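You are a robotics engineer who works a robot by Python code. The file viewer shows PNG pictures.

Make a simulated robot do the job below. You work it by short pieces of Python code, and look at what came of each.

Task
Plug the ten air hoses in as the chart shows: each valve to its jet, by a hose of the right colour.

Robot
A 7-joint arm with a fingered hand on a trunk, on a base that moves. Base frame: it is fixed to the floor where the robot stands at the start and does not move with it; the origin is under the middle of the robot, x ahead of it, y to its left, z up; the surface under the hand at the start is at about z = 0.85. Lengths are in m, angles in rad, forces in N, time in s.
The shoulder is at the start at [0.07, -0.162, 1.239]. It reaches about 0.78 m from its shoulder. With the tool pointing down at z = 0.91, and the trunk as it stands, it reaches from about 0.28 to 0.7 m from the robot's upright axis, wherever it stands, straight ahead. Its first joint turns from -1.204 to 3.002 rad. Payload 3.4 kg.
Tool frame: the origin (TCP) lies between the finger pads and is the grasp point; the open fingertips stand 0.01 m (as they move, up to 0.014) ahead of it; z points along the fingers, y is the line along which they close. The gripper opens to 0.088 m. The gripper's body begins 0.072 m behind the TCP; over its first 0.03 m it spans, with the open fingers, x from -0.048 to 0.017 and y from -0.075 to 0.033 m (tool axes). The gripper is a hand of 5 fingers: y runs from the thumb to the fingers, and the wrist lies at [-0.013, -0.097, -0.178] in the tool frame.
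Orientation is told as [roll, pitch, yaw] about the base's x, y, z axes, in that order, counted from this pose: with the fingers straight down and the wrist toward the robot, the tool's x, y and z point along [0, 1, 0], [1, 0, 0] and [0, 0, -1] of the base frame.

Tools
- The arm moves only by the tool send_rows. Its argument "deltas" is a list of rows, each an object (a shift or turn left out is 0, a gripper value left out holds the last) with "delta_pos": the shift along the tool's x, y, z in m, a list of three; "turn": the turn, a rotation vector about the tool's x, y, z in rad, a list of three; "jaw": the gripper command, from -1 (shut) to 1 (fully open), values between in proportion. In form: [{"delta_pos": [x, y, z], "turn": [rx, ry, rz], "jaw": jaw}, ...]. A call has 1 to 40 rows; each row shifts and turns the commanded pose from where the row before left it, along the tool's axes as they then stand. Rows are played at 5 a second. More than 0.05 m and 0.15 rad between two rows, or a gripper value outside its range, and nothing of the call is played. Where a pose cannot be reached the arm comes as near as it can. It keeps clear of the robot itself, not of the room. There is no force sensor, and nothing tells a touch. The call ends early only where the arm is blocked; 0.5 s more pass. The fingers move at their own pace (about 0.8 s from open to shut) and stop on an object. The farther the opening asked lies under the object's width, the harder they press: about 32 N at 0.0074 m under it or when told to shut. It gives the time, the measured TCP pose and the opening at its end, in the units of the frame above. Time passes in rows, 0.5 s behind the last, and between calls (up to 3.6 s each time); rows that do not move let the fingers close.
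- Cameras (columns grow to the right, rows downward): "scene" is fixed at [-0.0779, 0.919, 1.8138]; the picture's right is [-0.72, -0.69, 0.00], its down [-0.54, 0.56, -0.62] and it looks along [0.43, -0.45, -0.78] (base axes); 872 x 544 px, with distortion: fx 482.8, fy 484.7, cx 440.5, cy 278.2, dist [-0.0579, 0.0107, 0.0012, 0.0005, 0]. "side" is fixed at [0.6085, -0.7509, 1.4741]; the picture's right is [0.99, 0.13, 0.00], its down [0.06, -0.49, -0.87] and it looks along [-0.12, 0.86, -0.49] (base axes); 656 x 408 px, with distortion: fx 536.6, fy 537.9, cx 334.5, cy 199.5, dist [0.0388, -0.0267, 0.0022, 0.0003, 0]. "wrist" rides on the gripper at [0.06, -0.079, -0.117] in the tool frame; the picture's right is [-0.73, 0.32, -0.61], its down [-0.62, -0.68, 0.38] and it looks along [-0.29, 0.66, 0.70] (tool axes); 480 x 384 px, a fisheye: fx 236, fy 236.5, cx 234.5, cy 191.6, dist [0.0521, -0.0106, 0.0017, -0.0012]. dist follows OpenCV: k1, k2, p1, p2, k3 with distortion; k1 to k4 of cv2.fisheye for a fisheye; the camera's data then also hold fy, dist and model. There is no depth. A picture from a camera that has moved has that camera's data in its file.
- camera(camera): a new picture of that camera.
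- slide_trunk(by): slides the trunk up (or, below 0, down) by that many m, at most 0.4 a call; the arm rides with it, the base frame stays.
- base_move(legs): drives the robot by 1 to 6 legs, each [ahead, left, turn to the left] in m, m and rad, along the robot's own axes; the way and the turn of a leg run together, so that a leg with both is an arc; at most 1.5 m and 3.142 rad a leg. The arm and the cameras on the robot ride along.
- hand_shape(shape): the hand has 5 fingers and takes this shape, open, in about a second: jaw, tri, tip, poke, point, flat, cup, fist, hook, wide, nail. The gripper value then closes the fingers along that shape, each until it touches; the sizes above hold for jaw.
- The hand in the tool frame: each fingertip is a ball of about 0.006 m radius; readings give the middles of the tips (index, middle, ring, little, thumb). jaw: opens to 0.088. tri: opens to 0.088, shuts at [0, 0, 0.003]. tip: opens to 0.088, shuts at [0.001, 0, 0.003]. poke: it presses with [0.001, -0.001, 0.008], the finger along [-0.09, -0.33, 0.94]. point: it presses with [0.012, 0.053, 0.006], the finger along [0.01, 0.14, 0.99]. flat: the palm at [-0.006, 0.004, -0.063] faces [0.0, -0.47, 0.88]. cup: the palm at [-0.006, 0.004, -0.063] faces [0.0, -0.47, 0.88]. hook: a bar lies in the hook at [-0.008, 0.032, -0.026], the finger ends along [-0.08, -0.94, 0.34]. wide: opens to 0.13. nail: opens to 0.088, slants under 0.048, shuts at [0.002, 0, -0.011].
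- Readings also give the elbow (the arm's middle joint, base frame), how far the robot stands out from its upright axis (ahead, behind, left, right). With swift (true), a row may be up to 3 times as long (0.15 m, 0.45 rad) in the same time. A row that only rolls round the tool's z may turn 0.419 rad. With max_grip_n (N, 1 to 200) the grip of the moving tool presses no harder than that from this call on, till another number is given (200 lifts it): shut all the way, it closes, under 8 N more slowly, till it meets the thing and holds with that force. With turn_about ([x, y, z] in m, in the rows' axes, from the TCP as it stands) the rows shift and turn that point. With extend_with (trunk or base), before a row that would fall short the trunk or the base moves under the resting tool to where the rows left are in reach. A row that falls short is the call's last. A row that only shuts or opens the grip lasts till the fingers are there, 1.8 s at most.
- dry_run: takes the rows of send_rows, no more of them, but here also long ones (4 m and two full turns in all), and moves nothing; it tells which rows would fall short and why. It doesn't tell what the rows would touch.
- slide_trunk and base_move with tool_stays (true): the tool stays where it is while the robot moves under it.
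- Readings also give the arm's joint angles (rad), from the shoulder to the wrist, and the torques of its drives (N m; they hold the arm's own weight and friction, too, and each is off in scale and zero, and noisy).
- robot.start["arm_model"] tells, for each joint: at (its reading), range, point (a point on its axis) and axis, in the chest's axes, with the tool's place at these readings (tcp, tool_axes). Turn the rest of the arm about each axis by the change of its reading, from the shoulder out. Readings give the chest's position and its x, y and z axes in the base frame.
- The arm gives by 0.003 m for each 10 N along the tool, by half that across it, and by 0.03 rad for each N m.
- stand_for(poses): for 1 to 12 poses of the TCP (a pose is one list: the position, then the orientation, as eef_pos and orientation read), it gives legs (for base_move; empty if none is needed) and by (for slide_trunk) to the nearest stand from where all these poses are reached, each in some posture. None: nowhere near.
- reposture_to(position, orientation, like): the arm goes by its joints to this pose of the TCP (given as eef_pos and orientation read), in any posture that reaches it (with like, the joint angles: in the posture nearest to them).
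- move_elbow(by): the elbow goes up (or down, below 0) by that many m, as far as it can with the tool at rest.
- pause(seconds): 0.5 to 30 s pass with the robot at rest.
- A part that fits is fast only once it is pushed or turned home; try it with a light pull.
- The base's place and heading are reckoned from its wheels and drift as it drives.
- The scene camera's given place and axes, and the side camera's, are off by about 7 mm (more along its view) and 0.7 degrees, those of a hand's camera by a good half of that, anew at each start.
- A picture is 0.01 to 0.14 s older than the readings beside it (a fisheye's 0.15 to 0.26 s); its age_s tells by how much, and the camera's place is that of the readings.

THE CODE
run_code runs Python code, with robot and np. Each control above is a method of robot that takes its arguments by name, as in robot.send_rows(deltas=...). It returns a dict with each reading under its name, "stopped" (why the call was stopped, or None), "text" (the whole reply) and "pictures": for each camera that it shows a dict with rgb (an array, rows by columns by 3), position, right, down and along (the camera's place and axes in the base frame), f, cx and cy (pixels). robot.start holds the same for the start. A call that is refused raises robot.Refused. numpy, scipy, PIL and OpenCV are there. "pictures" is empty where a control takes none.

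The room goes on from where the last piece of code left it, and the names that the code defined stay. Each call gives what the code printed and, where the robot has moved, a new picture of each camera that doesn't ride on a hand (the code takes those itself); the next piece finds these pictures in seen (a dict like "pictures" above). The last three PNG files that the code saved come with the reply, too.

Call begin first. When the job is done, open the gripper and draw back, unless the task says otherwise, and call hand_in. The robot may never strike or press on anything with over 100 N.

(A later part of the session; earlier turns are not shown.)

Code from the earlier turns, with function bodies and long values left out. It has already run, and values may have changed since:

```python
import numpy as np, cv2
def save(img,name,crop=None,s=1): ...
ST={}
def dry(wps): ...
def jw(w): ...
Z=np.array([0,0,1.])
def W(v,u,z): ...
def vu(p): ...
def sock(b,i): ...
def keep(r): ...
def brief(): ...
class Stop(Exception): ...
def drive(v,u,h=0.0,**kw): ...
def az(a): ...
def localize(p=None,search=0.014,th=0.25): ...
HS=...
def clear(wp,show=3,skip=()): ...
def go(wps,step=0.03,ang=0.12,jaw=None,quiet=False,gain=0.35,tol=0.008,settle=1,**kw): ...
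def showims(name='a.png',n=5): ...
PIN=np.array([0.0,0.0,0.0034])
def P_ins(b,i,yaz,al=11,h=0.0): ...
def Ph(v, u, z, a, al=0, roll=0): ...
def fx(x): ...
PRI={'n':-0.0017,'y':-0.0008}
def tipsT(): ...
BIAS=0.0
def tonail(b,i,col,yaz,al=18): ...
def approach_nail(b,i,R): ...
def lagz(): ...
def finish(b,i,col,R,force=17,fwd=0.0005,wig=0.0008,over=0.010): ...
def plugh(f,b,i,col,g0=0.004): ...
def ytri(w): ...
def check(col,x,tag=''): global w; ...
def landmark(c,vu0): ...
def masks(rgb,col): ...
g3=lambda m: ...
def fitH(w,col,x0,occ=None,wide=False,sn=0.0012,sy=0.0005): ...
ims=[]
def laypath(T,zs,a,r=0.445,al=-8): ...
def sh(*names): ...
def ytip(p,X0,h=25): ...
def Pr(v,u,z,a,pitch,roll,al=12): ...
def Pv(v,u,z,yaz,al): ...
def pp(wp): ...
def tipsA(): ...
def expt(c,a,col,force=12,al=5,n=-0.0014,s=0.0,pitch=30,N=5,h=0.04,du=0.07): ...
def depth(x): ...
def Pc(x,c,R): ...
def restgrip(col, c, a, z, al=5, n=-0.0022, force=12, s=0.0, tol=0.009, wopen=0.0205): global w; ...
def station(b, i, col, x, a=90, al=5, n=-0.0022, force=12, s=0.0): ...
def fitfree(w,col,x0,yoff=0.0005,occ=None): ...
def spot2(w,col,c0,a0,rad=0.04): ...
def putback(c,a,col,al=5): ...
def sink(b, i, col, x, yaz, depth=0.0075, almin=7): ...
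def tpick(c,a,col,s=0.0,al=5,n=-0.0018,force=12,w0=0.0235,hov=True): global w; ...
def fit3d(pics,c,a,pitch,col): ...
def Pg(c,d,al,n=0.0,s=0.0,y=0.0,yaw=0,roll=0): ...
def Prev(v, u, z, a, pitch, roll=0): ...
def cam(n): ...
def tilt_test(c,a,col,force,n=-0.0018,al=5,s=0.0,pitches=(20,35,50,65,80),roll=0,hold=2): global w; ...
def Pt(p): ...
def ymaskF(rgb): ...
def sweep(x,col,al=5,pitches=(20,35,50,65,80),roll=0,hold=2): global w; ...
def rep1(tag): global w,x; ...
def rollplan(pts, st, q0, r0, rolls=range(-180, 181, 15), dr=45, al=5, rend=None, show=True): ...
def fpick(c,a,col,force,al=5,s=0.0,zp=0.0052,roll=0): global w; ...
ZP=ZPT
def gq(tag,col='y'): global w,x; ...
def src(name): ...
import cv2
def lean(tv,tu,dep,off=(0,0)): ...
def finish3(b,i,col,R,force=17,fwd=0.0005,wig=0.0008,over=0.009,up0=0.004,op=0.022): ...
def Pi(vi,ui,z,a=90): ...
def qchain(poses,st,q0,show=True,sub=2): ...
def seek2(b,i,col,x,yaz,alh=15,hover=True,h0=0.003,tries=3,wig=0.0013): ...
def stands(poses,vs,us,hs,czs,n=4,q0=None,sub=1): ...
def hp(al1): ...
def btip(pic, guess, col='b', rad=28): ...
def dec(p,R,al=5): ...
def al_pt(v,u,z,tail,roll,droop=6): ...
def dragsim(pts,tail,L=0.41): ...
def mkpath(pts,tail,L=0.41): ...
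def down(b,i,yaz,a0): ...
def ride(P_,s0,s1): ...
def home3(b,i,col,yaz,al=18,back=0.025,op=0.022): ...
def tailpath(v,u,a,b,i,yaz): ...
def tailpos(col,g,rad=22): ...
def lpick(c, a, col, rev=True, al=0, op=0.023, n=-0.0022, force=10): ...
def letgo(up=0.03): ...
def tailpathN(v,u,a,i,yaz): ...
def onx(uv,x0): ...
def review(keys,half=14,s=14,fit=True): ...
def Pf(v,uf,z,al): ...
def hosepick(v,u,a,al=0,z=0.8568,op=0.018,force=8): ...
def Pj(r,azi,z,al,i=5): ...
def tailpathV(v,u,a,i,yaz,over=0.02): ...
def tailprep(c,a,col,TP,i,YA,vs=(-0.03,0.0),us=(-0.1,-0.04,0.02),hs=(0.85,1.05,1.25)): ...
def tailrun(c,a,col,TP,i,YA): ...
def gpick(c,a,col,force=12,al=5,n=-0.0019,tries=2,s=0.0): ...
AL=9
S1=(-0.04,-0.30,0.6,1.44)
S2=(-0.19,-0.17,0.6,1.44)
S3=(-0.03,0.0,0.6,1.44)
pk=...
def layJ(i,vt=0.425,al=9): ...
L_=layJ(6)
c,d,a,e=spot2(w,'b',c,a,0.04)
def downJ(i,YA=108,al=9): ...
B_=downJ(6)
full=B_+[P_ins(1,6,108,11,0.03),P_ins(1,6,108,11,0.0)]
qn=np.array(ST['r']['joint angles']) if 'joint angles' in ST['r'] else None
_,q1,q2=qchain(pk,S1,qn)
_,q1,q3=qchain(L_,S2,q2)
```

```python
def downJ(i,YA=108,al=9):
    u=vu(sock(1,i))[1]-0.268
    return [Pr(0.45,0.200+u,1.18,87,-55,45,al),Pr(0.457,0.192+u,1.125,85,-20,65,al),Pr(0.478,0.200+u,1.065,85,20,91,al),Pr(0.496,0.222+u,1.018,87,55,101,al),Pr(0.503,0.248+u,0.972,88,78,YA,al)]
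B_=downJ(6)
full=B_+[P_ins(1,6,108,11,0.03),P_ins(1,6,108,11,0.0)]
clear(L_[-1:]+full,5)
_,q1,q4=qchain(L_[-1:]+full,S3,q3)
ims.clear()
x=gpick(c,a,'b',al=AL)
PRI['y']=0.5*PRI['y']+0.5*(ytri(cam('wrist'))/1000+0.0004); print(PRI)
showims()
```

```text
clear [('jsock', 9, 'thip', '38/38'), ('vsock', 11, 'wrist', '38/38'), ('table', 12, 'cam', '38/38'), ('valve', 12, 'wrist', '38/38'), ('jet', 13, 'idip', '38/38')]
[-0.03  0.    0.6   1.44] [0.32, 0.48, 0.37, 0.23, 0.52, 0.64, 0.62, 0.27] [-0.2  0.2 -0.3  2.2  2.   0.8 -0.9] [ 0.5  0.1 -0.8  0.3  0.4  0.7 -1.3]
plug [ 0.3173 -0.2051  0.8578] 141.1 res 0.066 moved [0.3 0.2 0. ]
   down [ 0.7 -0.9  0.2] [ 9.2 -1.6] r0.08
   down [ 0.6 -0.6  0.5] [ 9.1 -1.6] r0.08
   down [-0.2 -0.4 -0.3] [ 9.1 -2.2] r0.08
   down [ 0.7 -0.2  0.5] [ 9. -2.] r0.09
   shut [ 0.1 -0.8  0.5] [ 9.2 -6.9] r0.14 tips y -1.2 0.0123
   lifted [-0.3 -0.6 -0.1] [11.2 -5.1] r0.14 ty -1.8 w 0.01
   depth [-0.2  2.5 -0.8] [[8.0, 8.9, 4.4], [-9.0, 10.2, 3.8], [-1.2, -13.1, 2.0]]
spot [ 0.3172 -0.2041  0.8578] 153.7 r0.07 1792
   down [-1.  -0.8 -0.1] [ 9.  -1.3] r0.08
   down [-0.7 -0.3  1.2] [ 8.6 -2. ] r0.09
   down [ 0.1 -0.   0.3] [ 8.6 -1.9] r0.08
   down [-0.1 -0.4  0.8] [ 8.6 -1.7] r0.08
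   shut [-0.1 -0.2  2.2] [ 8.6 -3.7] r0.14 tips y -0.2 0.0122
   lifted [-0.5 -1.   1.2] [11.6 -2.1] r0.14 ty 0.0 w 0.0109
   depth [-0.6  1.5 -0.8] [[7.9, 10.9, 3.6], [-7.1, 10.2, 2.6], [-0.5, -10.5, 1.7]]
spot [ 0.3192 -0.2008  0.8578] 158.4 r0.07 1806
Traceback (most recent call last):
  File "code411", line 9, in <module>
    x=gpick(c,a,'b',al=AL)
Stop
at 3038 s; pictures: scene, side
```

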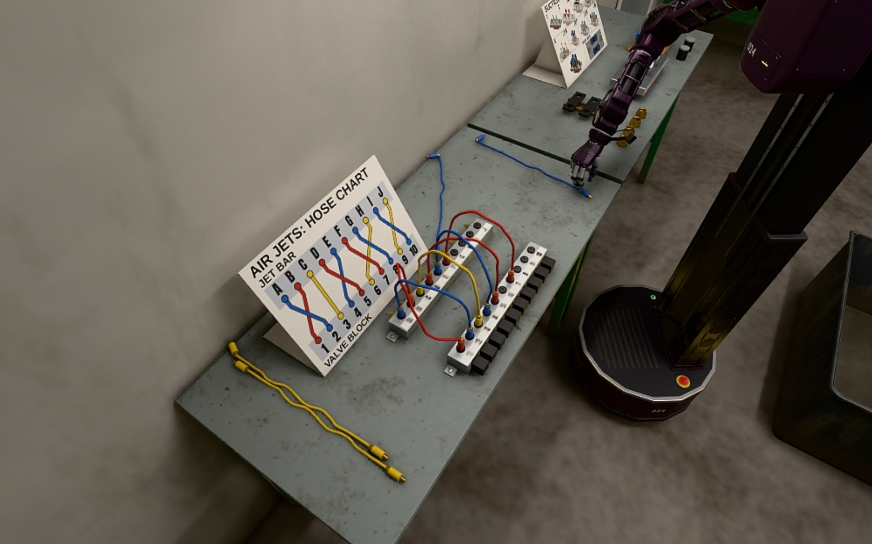

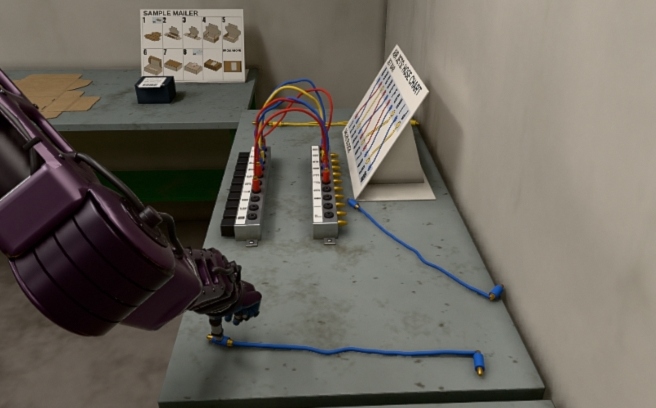

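```python
showims()
w=cam('wrist'); c,d,a,e=spot2(w,'b',W(0.3192,-0.2008,ZP),158,0.03)
save(w['rgb'],'a.png',None,1.5); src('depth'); print(vu(PIN),PIN, brief())
```

```text
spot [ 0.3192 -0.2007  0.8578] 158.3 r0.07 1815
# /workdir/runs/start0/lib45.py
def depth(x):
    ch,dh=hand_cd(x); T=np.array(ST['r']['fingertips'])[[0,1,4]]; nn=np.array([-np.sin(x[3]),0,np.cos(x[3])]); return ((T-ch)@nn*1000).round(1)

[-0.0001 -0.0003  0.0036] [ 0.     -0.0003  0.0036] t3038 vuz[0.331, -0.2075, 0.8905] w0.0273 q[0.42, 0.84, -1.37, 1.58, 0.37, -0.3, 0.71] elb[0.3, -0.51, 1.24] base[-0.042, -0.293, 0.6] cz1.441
at 3038 s; pictures: a.png
```

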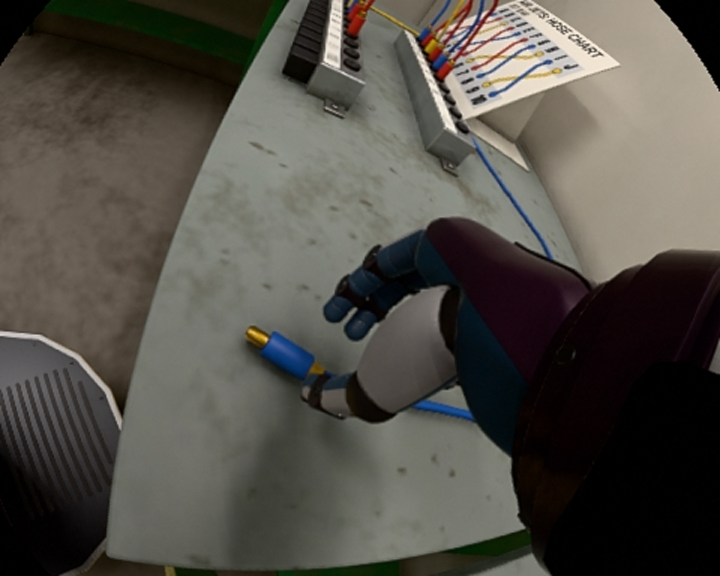

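```python
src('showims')
ims.clear()
try:
    x=gpick(c,a,'b',al=5,tries=1)
    PRI['y']=0.5*PRI['y']+0.5*(ytri(cam('wrist'))/1000+0.0004); print(PRI)
except Stop: print('stop')
print(len(ims))
```

```text
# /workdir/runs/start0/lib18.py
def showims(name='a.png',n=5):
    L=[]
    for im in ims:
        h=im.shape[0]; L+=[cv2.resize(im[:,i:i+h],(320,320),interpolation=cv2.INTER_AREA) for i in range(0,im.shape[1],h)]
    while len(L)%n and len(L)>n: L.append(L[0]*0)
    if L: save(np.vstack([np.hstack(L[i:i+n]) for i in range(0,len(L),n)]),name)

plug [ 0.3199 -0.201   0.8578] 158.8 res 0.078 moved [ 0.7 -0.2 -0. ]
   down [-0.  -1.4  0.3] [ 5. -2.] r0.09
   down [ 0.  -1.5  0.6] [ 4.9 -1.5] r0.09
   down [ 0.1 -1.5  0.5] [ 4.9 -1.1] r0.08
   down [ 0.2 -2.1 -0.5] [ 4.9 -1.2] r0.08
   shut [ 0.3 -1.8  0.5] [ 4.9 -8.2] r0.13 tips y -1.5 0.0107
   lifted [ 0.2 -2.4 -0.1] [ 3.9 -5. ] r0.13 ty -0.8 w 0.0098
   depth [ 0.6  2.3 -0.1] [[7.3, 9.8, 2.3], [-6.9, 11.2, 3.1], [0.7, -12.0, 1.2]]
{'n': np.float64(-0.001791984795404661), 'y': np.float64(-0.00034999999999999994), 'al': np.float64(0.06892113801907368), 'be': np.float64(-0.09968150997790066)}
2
at 3049 s; pictures: scene, side
```

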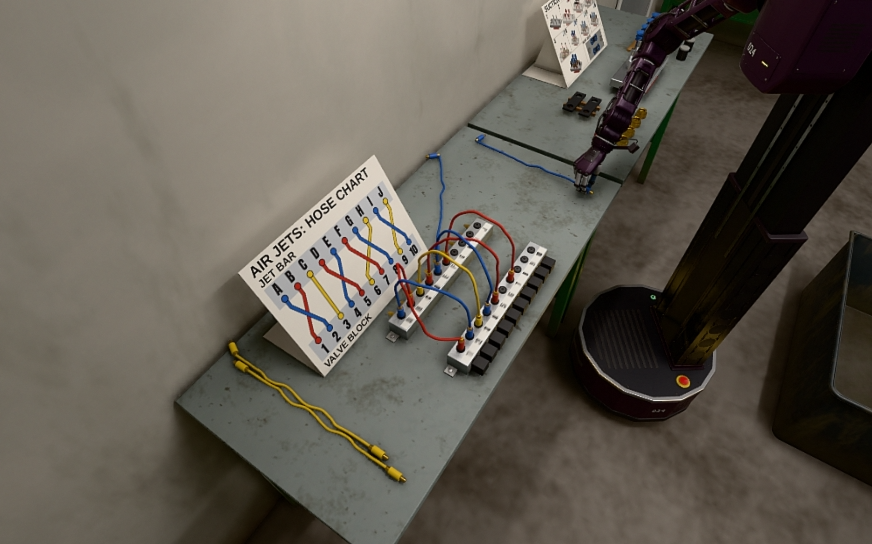

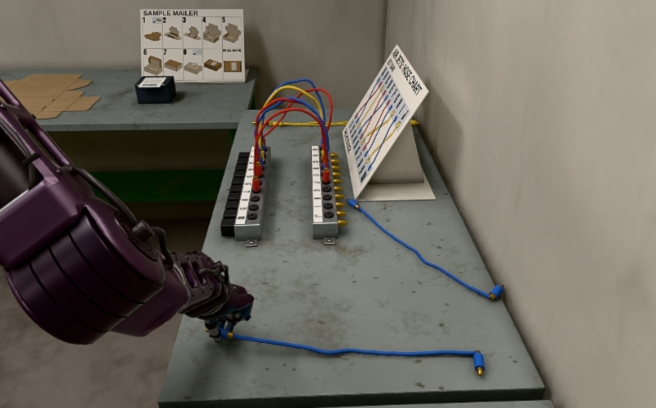

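```python
ims.clear()
pk[1]=Pr(0.330,-0.205,0.93,163,-14,0,AL)
go(pk[1:4],step=0.02,ang=0.09,quiet=True,settle=2); x=check('b',x,'p3')
assert ST['he']<0.27 and x[3]>np.radians(-4)
go(pk[4:7],step=0.02,ang=0.09,quiet=True,settle=2); x=check('b',x,'p6')
assert ST['he']<0.27 and x[3]>np.radians(-4)
go(pk[7:],step=0.012,ang=0.09,quiet=True,settle=2); x=check('b',x,'hang')
showims('b.png')
```

```text
p3 [ 0.8 -2.7 -0. ] [ 5.6 -4.5] r0.14 ty -1.2 w 0.0097
   p6 [ 0.8 -2.4  0. ] [ 7.8 -4.1] r0.14 ty -1.3 w 0.0095
   hang [ 1.1 -2.5  0.1] [ 7.5 -3.7] r0.14 ty -0.9 w 0.0095
at 3061 s; pictures: scene, side, b.png
```

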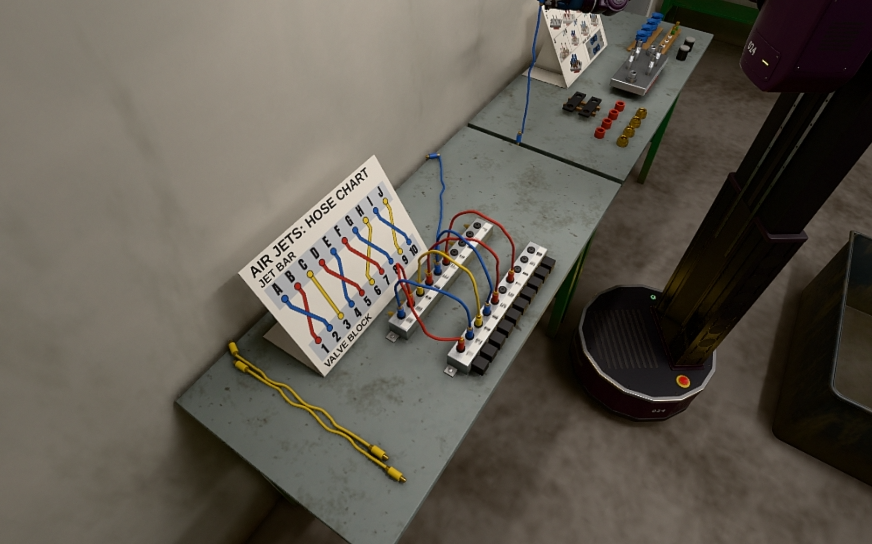

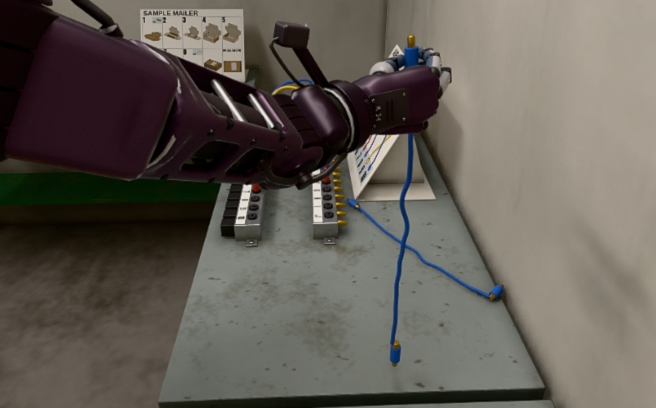

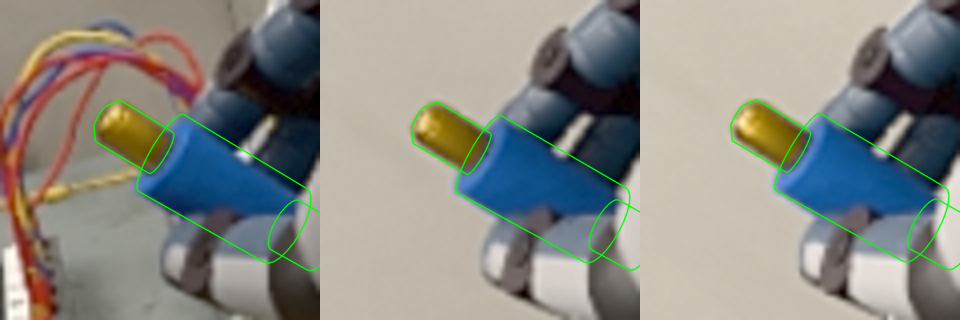

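```python
ims.clear()
drive(*S2[:3]); x=check('b',x,'driven')
assert ST['he']<0.27 and x[3]>np.radians(-3)
L_=layJ(6)
go(L_[:1],step=0.01,ang=0.09,quiet=True,settle=4); print('tail',vu(tailpos('b',W(0.425,-0.185,0.866))))
go(L_[1:3],step=0.01,ang=0.06,quiet=True,settle=1); x=check('b',x,'L2')
assert ST['he']<0.27 and x[3]>np.radians(-4)
go(L_[3:],step=0.014,ang=0.06,quiet=True,settle=2); x=check('b',x,'L4')
showims('b.png')
```

```text
drive t3068 vuz[0.4303, -0.1658, 1.3199] w0.0098 q[1.12, 1.53, -1.65, 1.98, 2.04, 0.69, 0.93] elb[0.16, -0.5, 1.42] base[-0.189, -0.177, 0.6] cz1.442 
   driven [ 0.7 -2.4  0.1] [ 5.3 -3.2] r0.15 ty -0.8 w 0.0098
   tail [ 0.433 -0.173  0.912] 19.6
tail [ 0.4332 -0.1732  0.9124]
   L2 [ 0.6 -2.5  0.1] [ 5.9 -3.4] r0.14 ty -0.7 w 0.0098
   L4 [ 0.1 -3.1  0.2] [ 6.9 -4. ] r0.15 ty -0.5 w 0.0099
at 3081 s; pictures: scene, side, b.png
```

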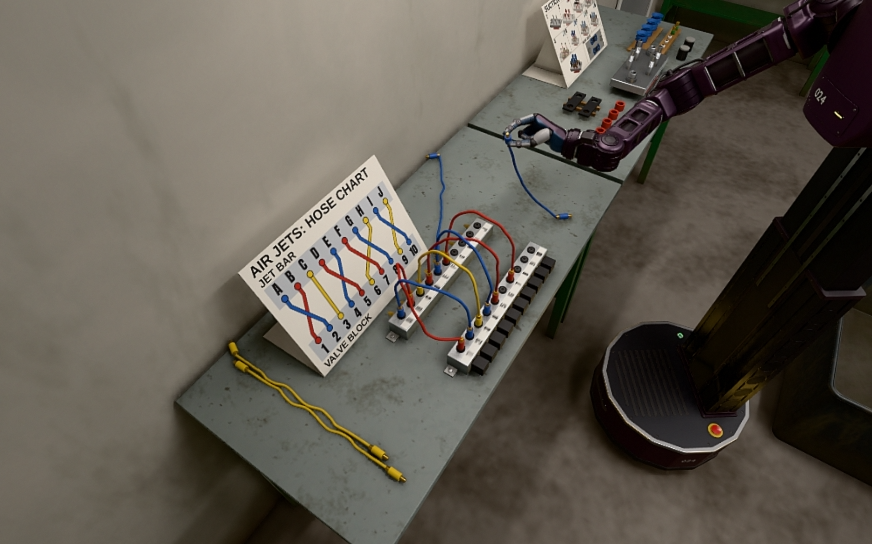

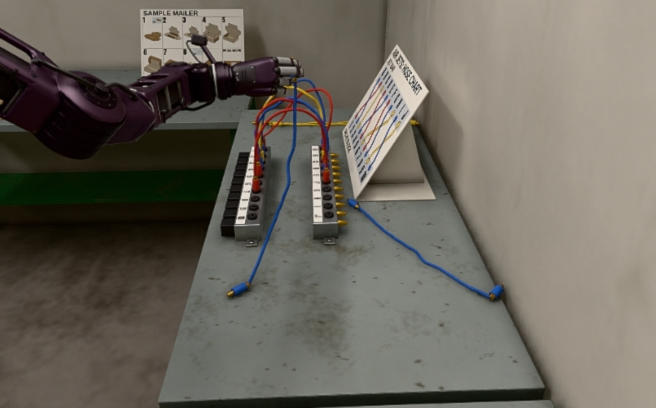

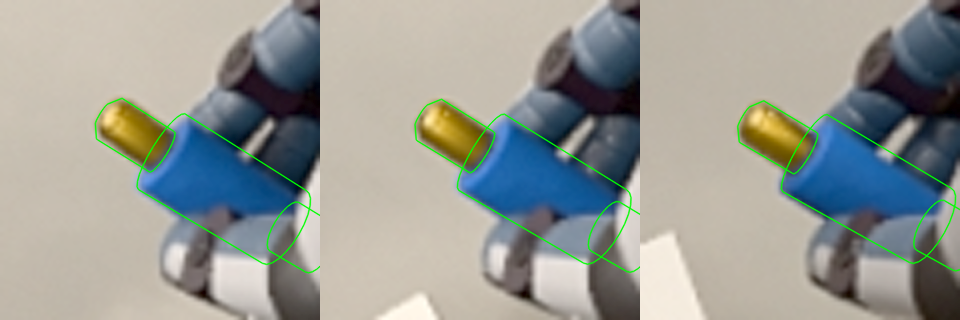

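```python
ims.clear()
tl=tailpos('b',W(0.33,-0.09,ZP),25)
drive(*S3[:3],tool_stays=True); x=check('b',x,'S3')
assert ST['he']<0.27 and x[3]>np.radians(-3)
print(dry(B_+[P_ins(1,6,108,11,0.03),P_ins(1,6,108,11,0.0)]).split('fingertips')[0])
go(B_[:3],step=0.014,ang=0.07,quiet=True,settle=2); x=check('b',x,'B2')
showims('b.png')
```

```text
tail [ 0.334 -0.075  0.86 ] 0.9
drive t3086 vuz[0.4416, 0.1297, 1.197] w0.0100 q[0.08, 0.63, -0.85, 2.19, 2.05, 1.42, -0.61] elb[0.25, -0.2, 1.18] base[-0.03, 0.006, 0.608] cz1.443 
   S3 [ 0.2 -2.6  0. ] [ 7.3 -4.2] r0.15 ty -1.3 w 0.01
every row is in reach

   B2 [ 0.4 -1.3 -0.2] [-0.1 -3.2] r0.15 ty -0.7 w 0.0089
at 3093 s; pictures: scene, side, b.png
```

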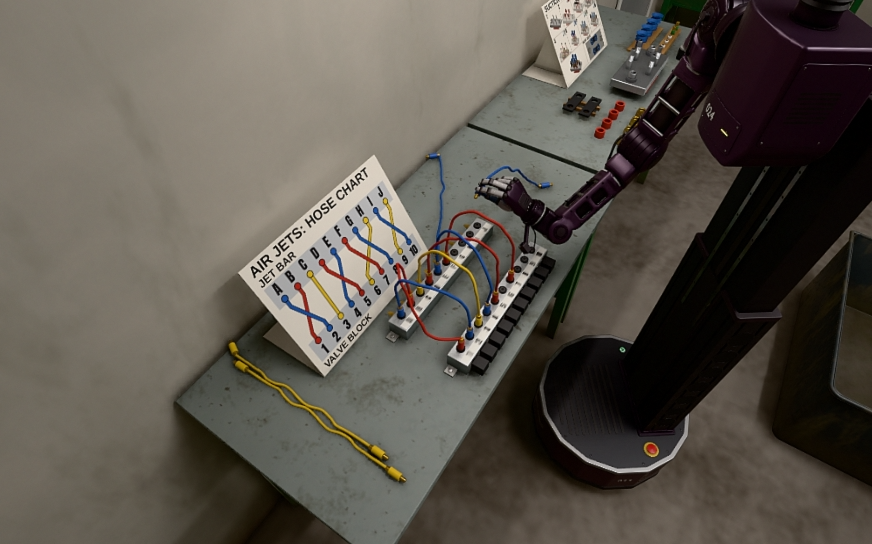

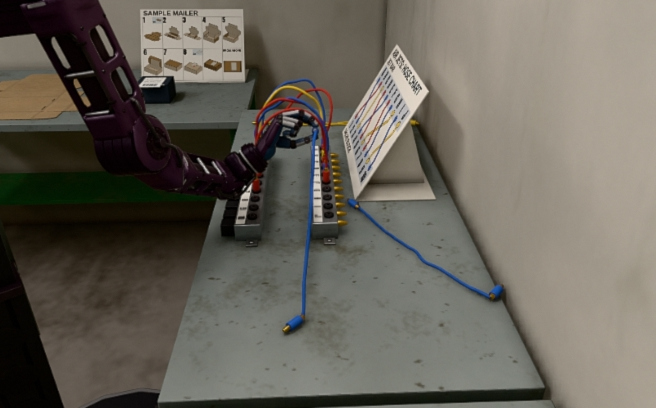

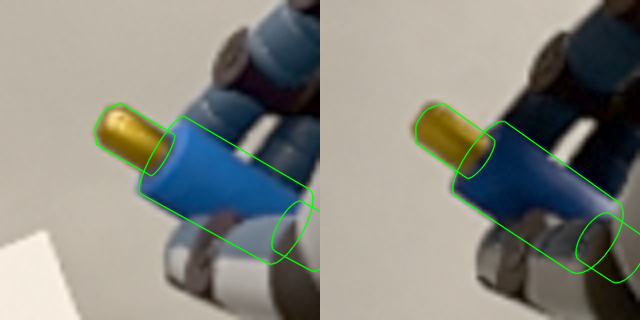

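```python
ims.clear()
P=Pr(0.478,0.135,1.10,88,18,116,5); dec(*P)
cl=clear([(ST['p'],ST['R']),P],4); t=dry([P]); print(t.split('fingertips')[0])
assert cl>0.008 and t.startswith('every')
go([P],step=0.014,ang=0.09,quiet=True,settle=2); x=check('b',x,'roll')
for k in range(3):
    if x[3]>np.radians(8) or ST['he']>0.27: break
    keep(robot.send_rows(deltas=[{}]*5)); x=check('b',x,'wait')
showims('b.png')
```

```text
[0.478 0.135 1.1  ] a 88 pitch 18 roll 116 y [-0.43  0.29  0.85] z [0.9  0.19 0.39]
clear [('valve', 12, 'wrist', '5/5'), ('vsock', 15, 'wrist', '4/5'), ('coil', 25, 'wrist', '3/5'), ('plug0_6', 35, 'cam', '0/5')]
would fall short: row 1 (row 1: joint 6 at its end (1 is at the shoulder); short by 0.02 m and 0.227 rad; the last pose is in reach with the trunk moved by -0.05 m; with extend_with the robot looks for a place from which the rows are in reach)

Traceback (most recent call last):
  File "code417", line 4, in <module>
    assert cl>0.008 and t.startswith('every')
           ^^^^^^^^^^^^^^^^^^^^^^^^^^^^^^^^^^
AssertionError
at 3098 s; pictures: scene, side
```

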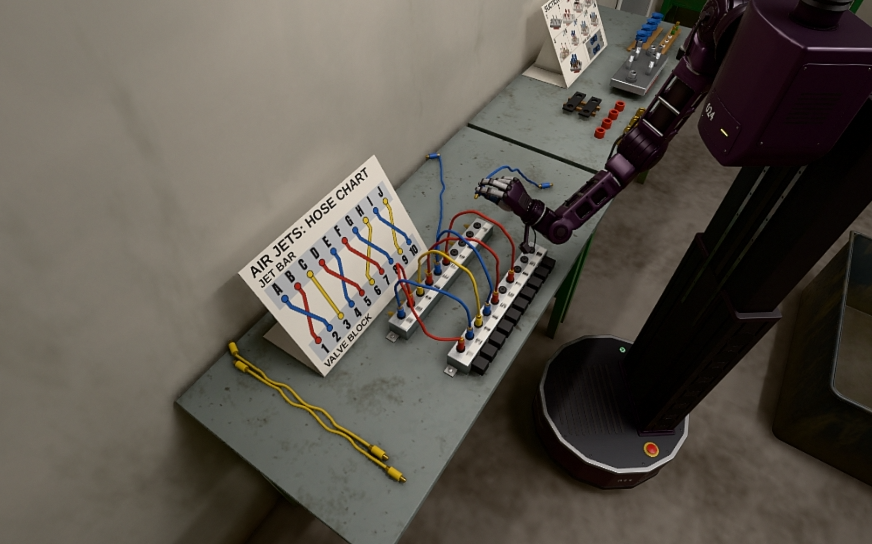

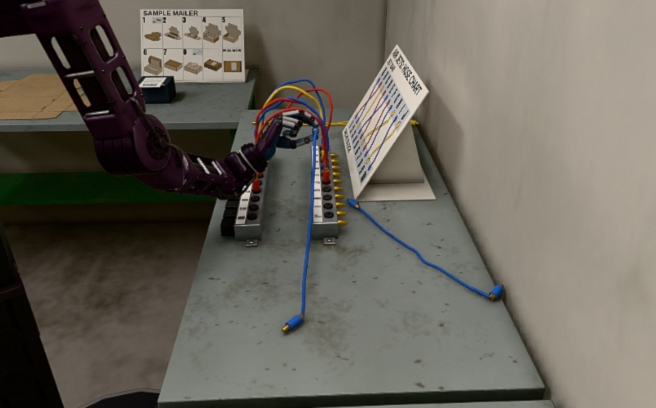

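```python
ims.clear()
x=check('b',x,'now'); al0=np.degrees(x[3])
Mv=np.cross(az(262),-Z); done=False
for (z,pit,ro,aa) in [(1.06,45,112,86),(1.05,52,112,86),(1.04,58,112,86),(1.04,58,106,86),(1.03,62,104,86)]:
    P=Pr(0.488,0.17,z,aa,pit,ro,max(al0,0)); dec(*P)
    cl=clear([(ST['p'],ST['R']),P],3); t=dry([P]); print(round(-Mv@P[1][:,1],2),t.split('fingertips')[0][:100])
    if cl>0.007 and t.startswith('every'): done=True; break
if done:
    go([P],step=0.014,ang=0.09,quiet=True,settle=2); x=check('b',x,'roll')
    for k in range(3):
        if x[3]>np.radians(8) or ST['he']>0.27 or x[3]<np.radians(-6): break
        keep(robot.send_rows(deltas=[{}]*4)); x=check('b',x,'wait')
showims('b.png')
```

```text
now [ 0.4 -1.1 -0.2] [ 1.3 -3.2] r0.15 ty -0.7 w 0.0089
[0.488 0.17  1.06 ] a 81 pitch 44 roll 115 y [-0.33  0.68  0.66] z [0.94 0.22 0.25]
clear [('valve', 20, 'wrist', '4/6'), ('vsock', 21, 'wrist', '4/6'), ('coil', 28, 'wrist', '3/6')]
0.42 every row is in reach

   roll [ 1.1 -1.8 -0.1] [ 7.2 -3.2] r0.13 ty -0.8 w 0.0088
   wait [ 0.3 -2.  -0.1] [17.8 -4. ] r0.11 ty -0.7 w 0.0087
at 3108 s; pictures: scene, side, b.png
```

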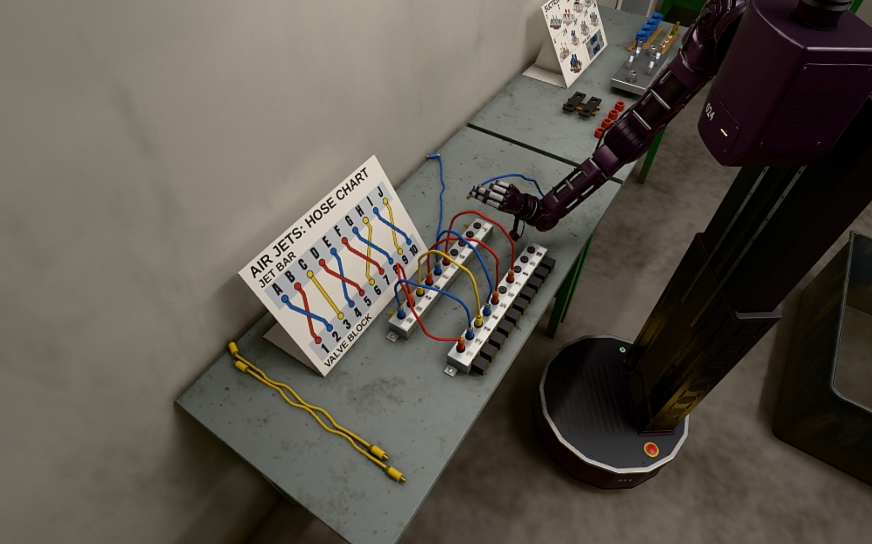

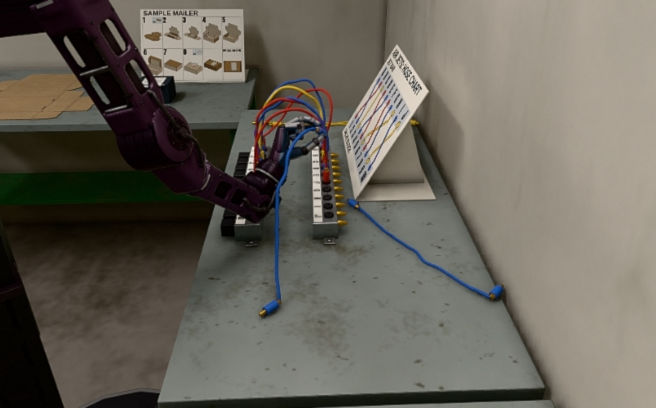

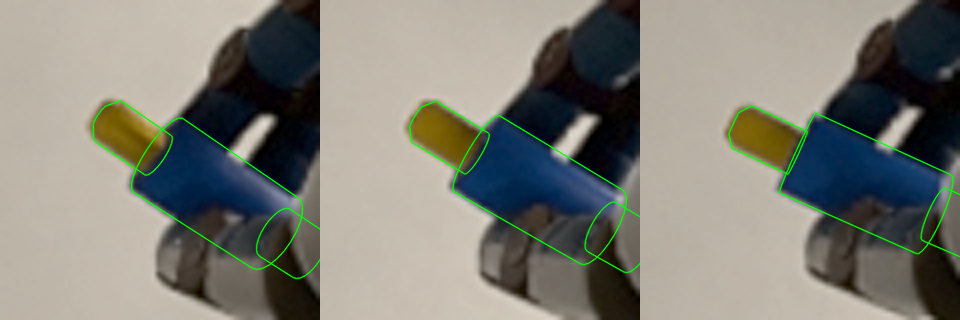

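```python
ims.clear()
x=check('b',x,'now'); al0=float(np.clip(np.degrees(x[3]),10,28))
wp=[Pr(0.496,0.186,1.012,88,58,101,al0),Pr(0.503,0.21,0.972,90,78,106,al0)]
cl=clear([(ST['p'],ST['R'])]+wp,3); t=dry(wp+[P_ins(1,6,108,al0,0.0)]); print(t.split('fingertips')[0][:200])
assert cl>0.005 and ST['he']<0.27 and t.startswith('every')
go(wp,step=0.014,ang=0.09,quiet=True,settle=1); x=check('b',x,'B4')
assert ST['he']<0.27
ok,x=seek2(1,6,'b',x,108,alh=11); print(ok)
if ok:
    d,x=sink(1,6,'b',x,108,almin=12); print(d)
showims('b.png')
```

```text
now [-0.9 -2.7  0.1] [44.2 -5.3] r0.13 ty -0.7 w 0.0087
clear [('valve', 22, 'wrist', '0/11'), ('vsock', 26, 'wrist', '0/11'), ('coil', 38, 'wrist', '0/11')]
every row is in reach

   B4 [-0.6 -3.6  0.3] [43.8 -5.7] r0.19 ty -1.1 w 0.0062
   hover [ 0.1 -3.6  0.5] [52.  -5.4] r0.17 ray 3.5 side -5.2 z 11.1 tilt [8. 1.] 89 [ 3.2 -1.7 -0.5]
   servo [ 1.1  5.  -1.1] [74.2 -3.7] r0.42 ray 14.1 side -11.2 z 5.5 tilt [21.  6.] 86 [ 0.8  0.2 -0.2]
grip or fit not good
False
at 3120 s; pictures: scene, side, b.png
```

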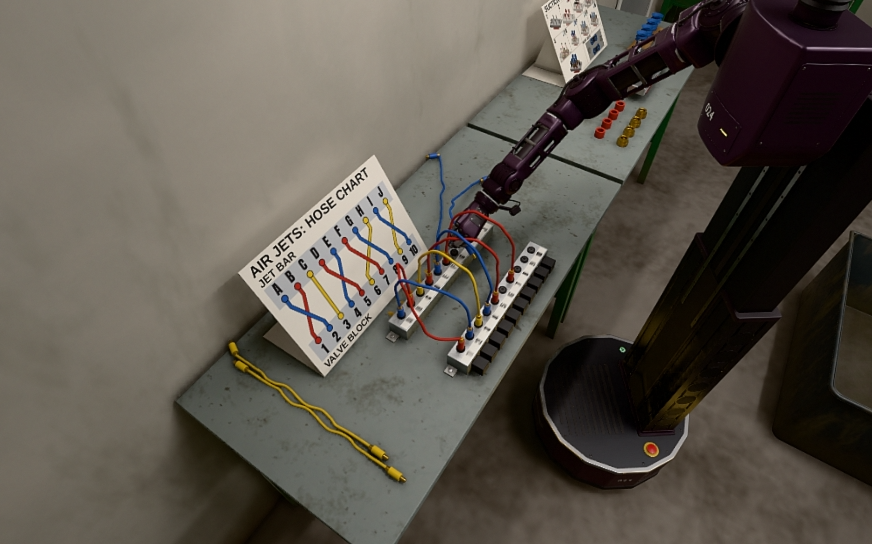

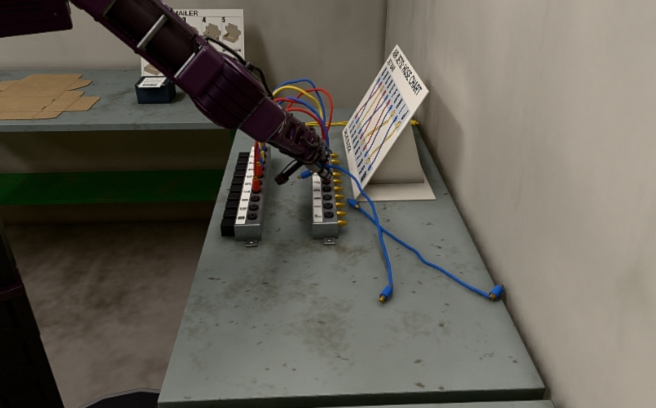

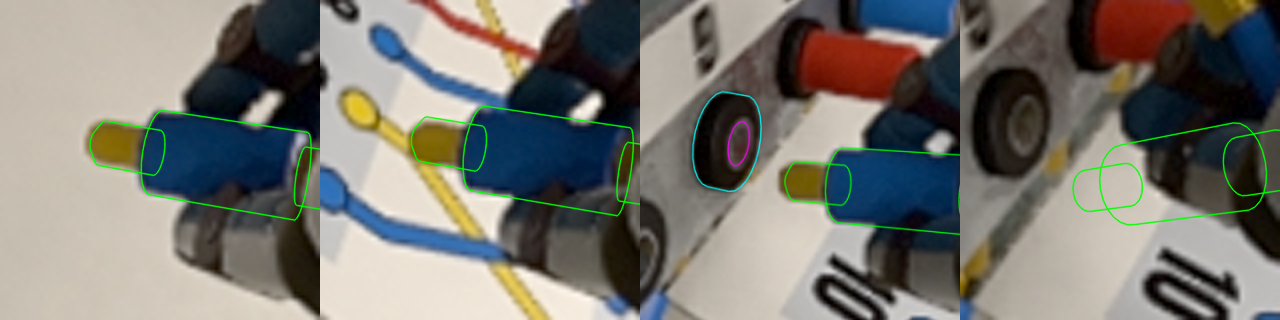

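```python
w=cam('wrist'); sd=cam('side'); sc=cam('scene'); print(brief())
save(w['rgb'],'a.png',None,2)
save(cv2.resize(sd['rgb'][110:330,230:450],None,fx=4,fy=4,interpolation=cv2.INTER_CUBIC),'b.png')
save(cv2.resize(sc['rgb'][150:320,390:560],None,fx=5,fy=5,interpolation=cv2.INTER_CUBIC),'c.png')
```

```text
t3119 vuz[0.5056, 0.232, 0.925] w0.0000 q[0.68, 0.5, -1.35, 1.02, 1.13, -0.05, -1.02] elb[0.35, -0.09, 1.23] base[-0.028, 0.005, 0.608] cz1.442
at 3122 s; pictures: a.png, b.png, c.png
```

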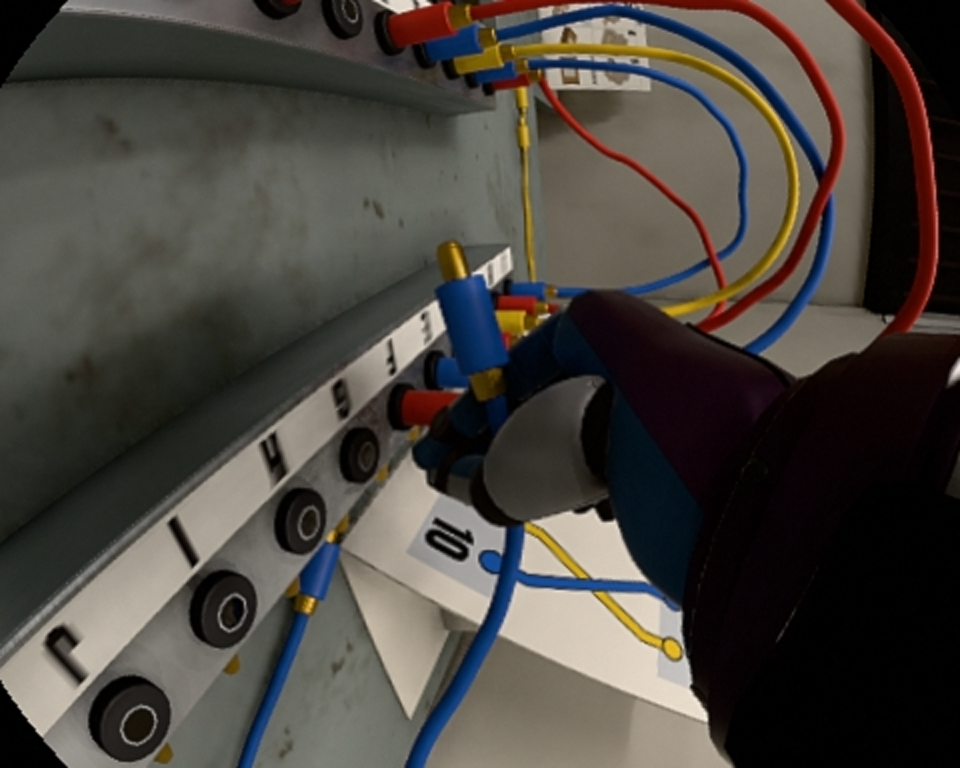

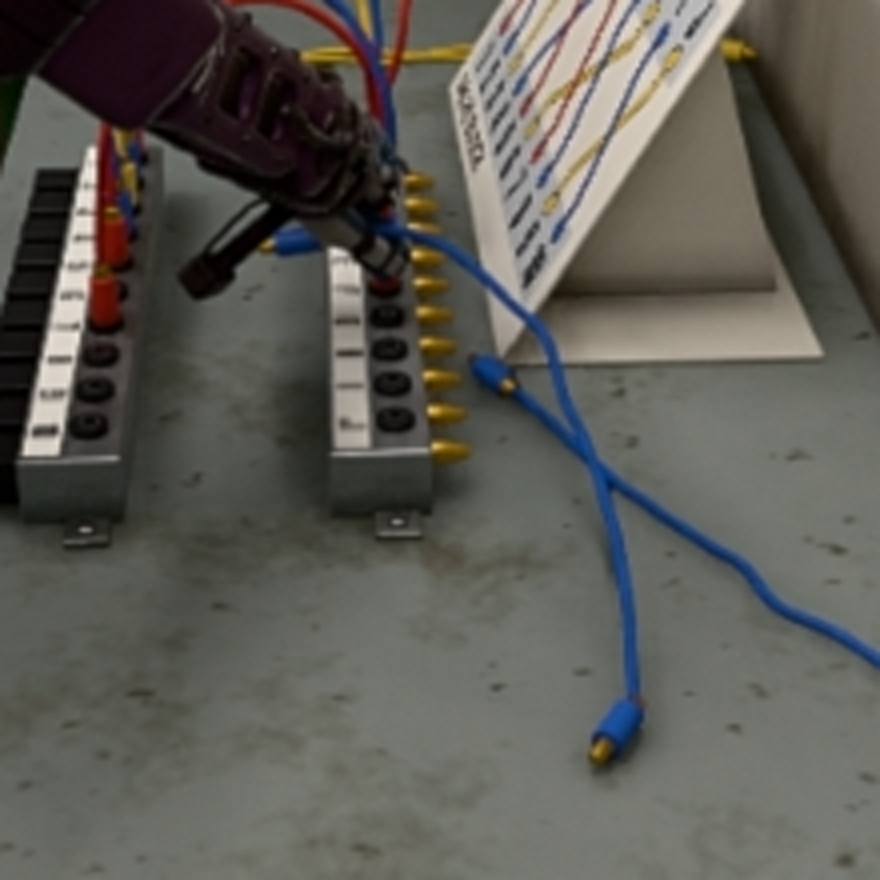

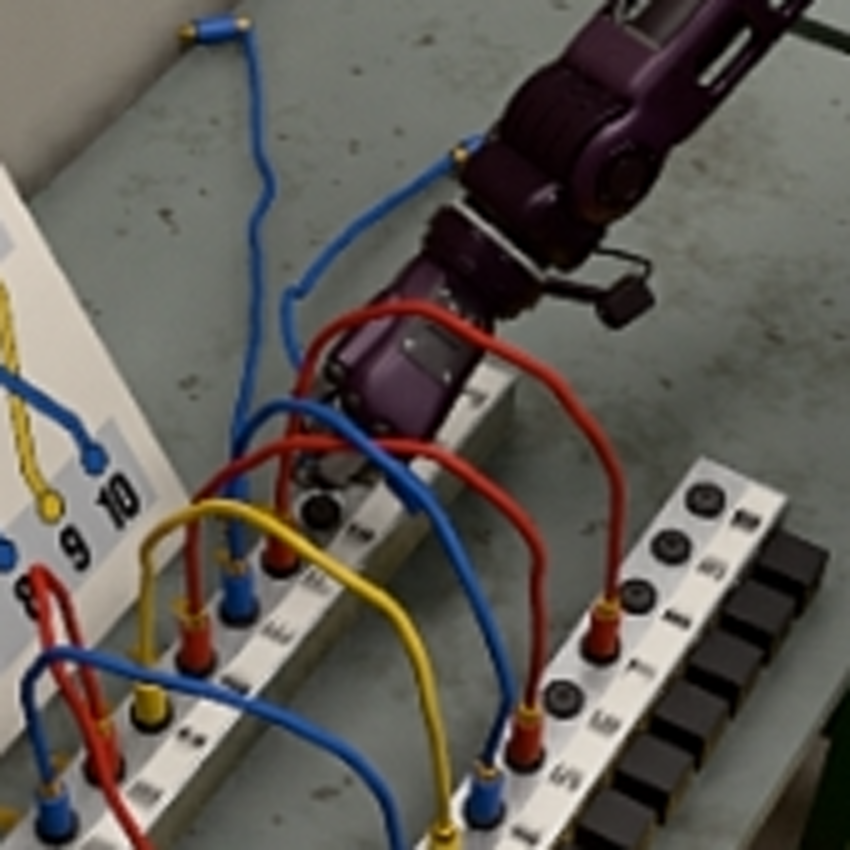

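```python
R=ST['R']; p0=vu(ST['p'])
wp=[(W(0.485,0.20,0.955),R),(W(0.46,0.13,0.975),R),(W(0.45,0.06,0.96),R)]
print(clear([(ST['p'],R)]+wp,3)); print(dry(wp).split('fingertips')[0])
go(wp,step=0.012,quiet=True,settle=2)
w=cam('wrist'); save(w['rgb'],'a.png',None,1.5)
```

```text
clear [('plug1_5', 10, 'idip', '0/15'), ('jsock', 30, 'thip', '0/15'), ('jet', 35, 'thip', '0/15')]
0.009575615896279196
every row is in reach
at 3126 s; pictures: scene, side, a.png
```

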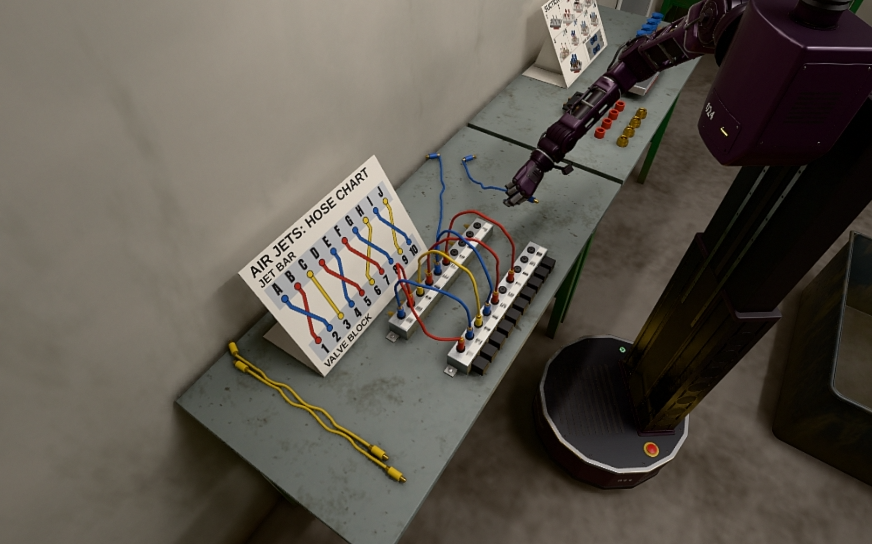

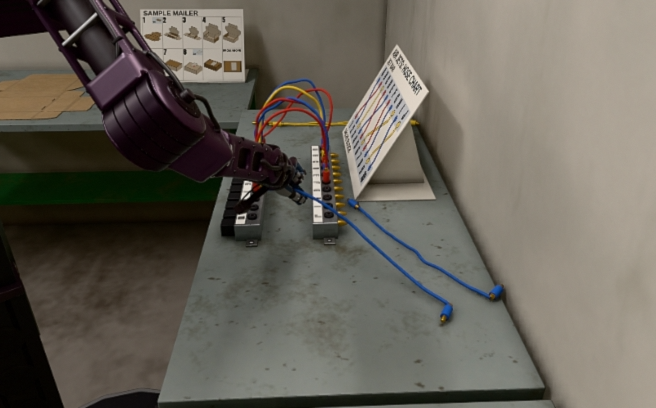

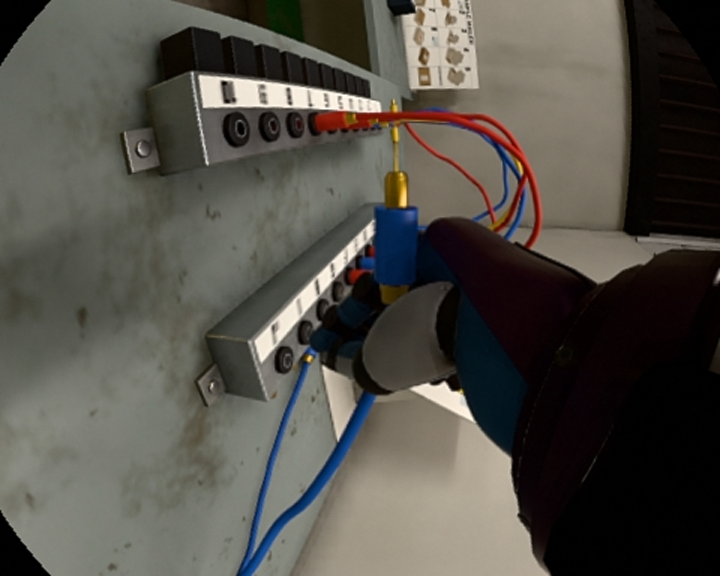

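```python
wp=[Ph(0.43,0.01,0.92,168,25),Ph(0.40,-0.03,0.885,165,8),Ph(0.395,-0.035,0.866,165,5)]
for P in wp: dec(*P)
print(clear([(ST['p'],ST['R'])]+wp,3)); t=dry(wp); print(t.split('fingertips')[0])
assert t.startswith('every')
go(wp,step=0.012,ang=0.08,quiet=True,settle=2)
keep(robot.send_rows(deltas=[{'jaw':jw(v_)} for v_ in (0.01,0.02,0.03,0.04,0.05)]+[{}]*2,max_grip_n=12))
w=cam('wrist'); save(w['rgb'],'a.png',None,1.5)
```

```text
[0.43 0.01 0.92] a 168 pitch -20 roll -0 y [0.21 0.98 0.  ] z [-0.41  0.09 -0.91]
[ 0.4   -0.03   0.885] a 165 pitch -3 roll 0 y [0.26 0.97 0.  ] z [-0.13  0.04 -0.99]
[ 0.395 -0.035  0.866] a 165 pitch 0 roll -0 y [0.26 0.97 0.  ] z [-0.08  0.02 -1.  ]
clear [('table', 23, 'thip', '19/19'), ('jet', 67, 'idip', '12/19'), ('jsock', 84, 'ipip', '12/19')]
0.023418754077634836
every row is in reach
at 3136 s; pictures: scene, side, a.png
```

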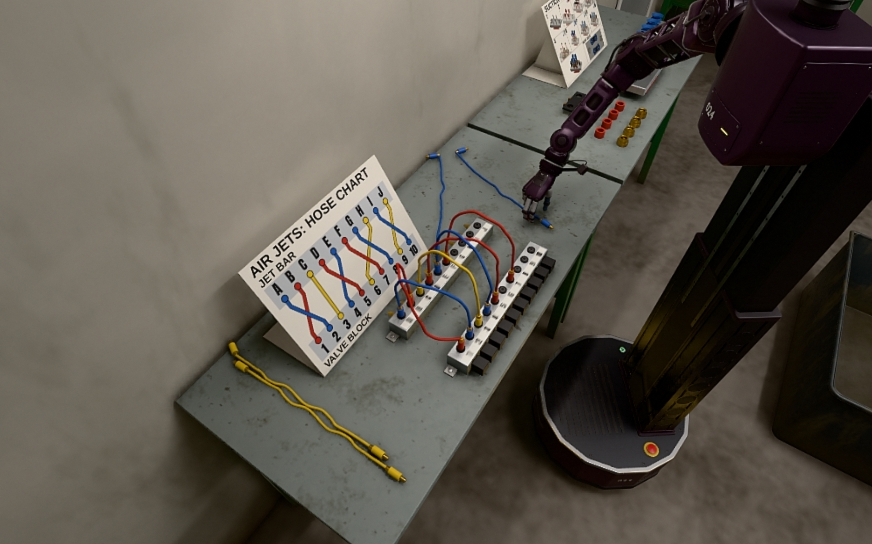

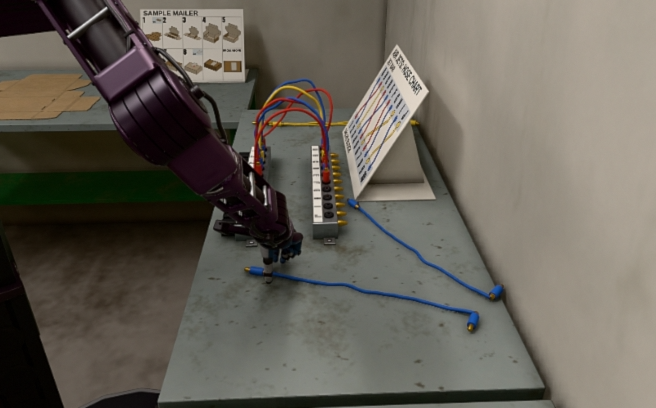

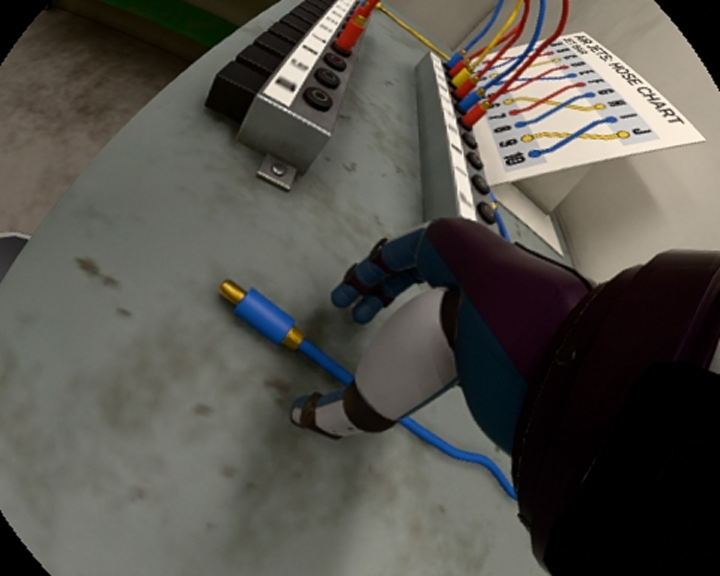

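```python
R=ST['R']; go([(ST['p']+0.004*R[:,1]+0.01*Z,R),(ST['p']+0.004*R[:,1]+0.05*Z,R)],step=0.012,quiet=True,settle=2)
w=localize(cam('wrist'),0.025); c,d,a,e=spot2(w,'b',W(0.36,-0.025,ZP),165,0.04)
for i in (6,7,8,9):
  for ya in (88,92,96,100,108):
    print(i,ya,[round(clear([P_ins(1,i,ya,al,0.0)]*2,0)*1000) for al in (5,8,11,14,18,22)])
for ya in (90,96):
    clear([P_ins(1,6,ya,12,0.0)]*2,4)
    qchain([P_ins(1,6,ya,al,0.0) for al in (10,15,20,28)],S3,q4)
print(HS)
```

```text
localize: too few sockets 1
spot [ 0.3615 -0.0256  0.8578] 163.0 r0.08 1793
6 88 [-15, -18, -20, -20, -15, -5]
6 92 [-12, -11, -13, -15, -10, -4]
6 96 [-12, -4, -6, -8, -7, 0]
6 100 [-12, -3, 2, 0, 0, 5]
6 108 [-7, 2, 9, 9, 10, 11]
7 88 [-15, -18, -20, -20, -15, -5]
7 92 [-9, -11, -13, -15, -10, 0]
7 96 [-6, -4, -5, -6, -6, 2]
7 100 [-3, 4, 6, 5, 5, 9]
7 108 [-3, 4, 9, 9, 10, 11]
8 88 [-3, 2, 4, 7, 8, 11]
8 92 [-3, 4, 9, 10, 11, 12]
8 96 [-3, 4, 9, 9, 10, 11]
8 100 [-3, 4, 9, 9, 10, 11]
8 108 [-3, 4, 9, 9, 10, 11]
9 88 [-3, 4, 8, 9, 10, 11]
9 92 [-3, 4, 9, 10, 11, 12]
9 96 [-3, 4, 10, 11, 12, 13]
9 100 [-3, 4, 12, 12, 13, 14]
9 108 [-3, 4, 12, 14, 15, 16]
clear [('valve', -17, 'cam', '0/1'), ('vsock', -11, 'cam', '0/1'), ('plug1_5', 2, 'idip', '0/1'), ('jsock', 9, 'idip', '0/1')]
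[-0.03  0.    0.6   1.44] [0.11, 0.43, 0.48, 0.47] [ 0.5 -0.  -0.7  0.2  0.8  0.8 -1.7] [ 0.3  0.1 -0.4  0.9  1.4  0.2 -2.4]
clear [('valve', -7, 'cam', '0/1'), ('vsock', -1, 'cam', '0/1'), ('plug1_5', 6, 'idip', '0/1'), ('jsock', 9, 'thip', '0/1')]
[-0.03  0.    0.6   1.44] [0.15, 0.49, 0.53, 0.52] [ 0.5 -0.  -0.7  0.2  0.6  0.8 -1.5] [ 0.3  0.1 -0.5  0.9  1.1  0.1 -2. ]
{'cam': ((0.06, -0.092, -0.133), 0.015), 'stalk': ((0.04, -0.08, -0.135), 0.008), 'flange': ((-0.013, -0.072, -0.143), 0.046), 'wrist': ((-0.013, -0.097, -0.178), 0.056), 'heel': ((-0.013, -0.045, -0.1), 0.034), 'palm': ((-0.012, -0.005, -0.08), 0.03), 'thb': ((0.003, -0.034, -0.06), 0.014), 'thmcp': ((0.002, -0.04, -0.039), 0.009), 'thip': ((0.002, -0.034, -0.011), 0.007), 'idip': ((0.003, 0.032, -0.012), 0.007), 'ipip': ((0.006, 0.044, -0.03), 0.008), 'imcp': ((0.012, 0.022, -0.072), 0.011), 'mdip': ((-0.008, 0.008, -0.025), 0.007), 'mpip': ((-0.008, 0.028, -0.026), 0.007), 'lpip': ((-0.037, 0.015, -0.036), 0.007), 'ldip': ((-0.034, -0.002, -0.04), 0.007), 'rpip': ((-0.023, 0.022, -0.028), 0.007), 'lmcp': ((-0.038, 0.012, -0.07), 0.011)}
at 3138 s; pictures: scene, side
```

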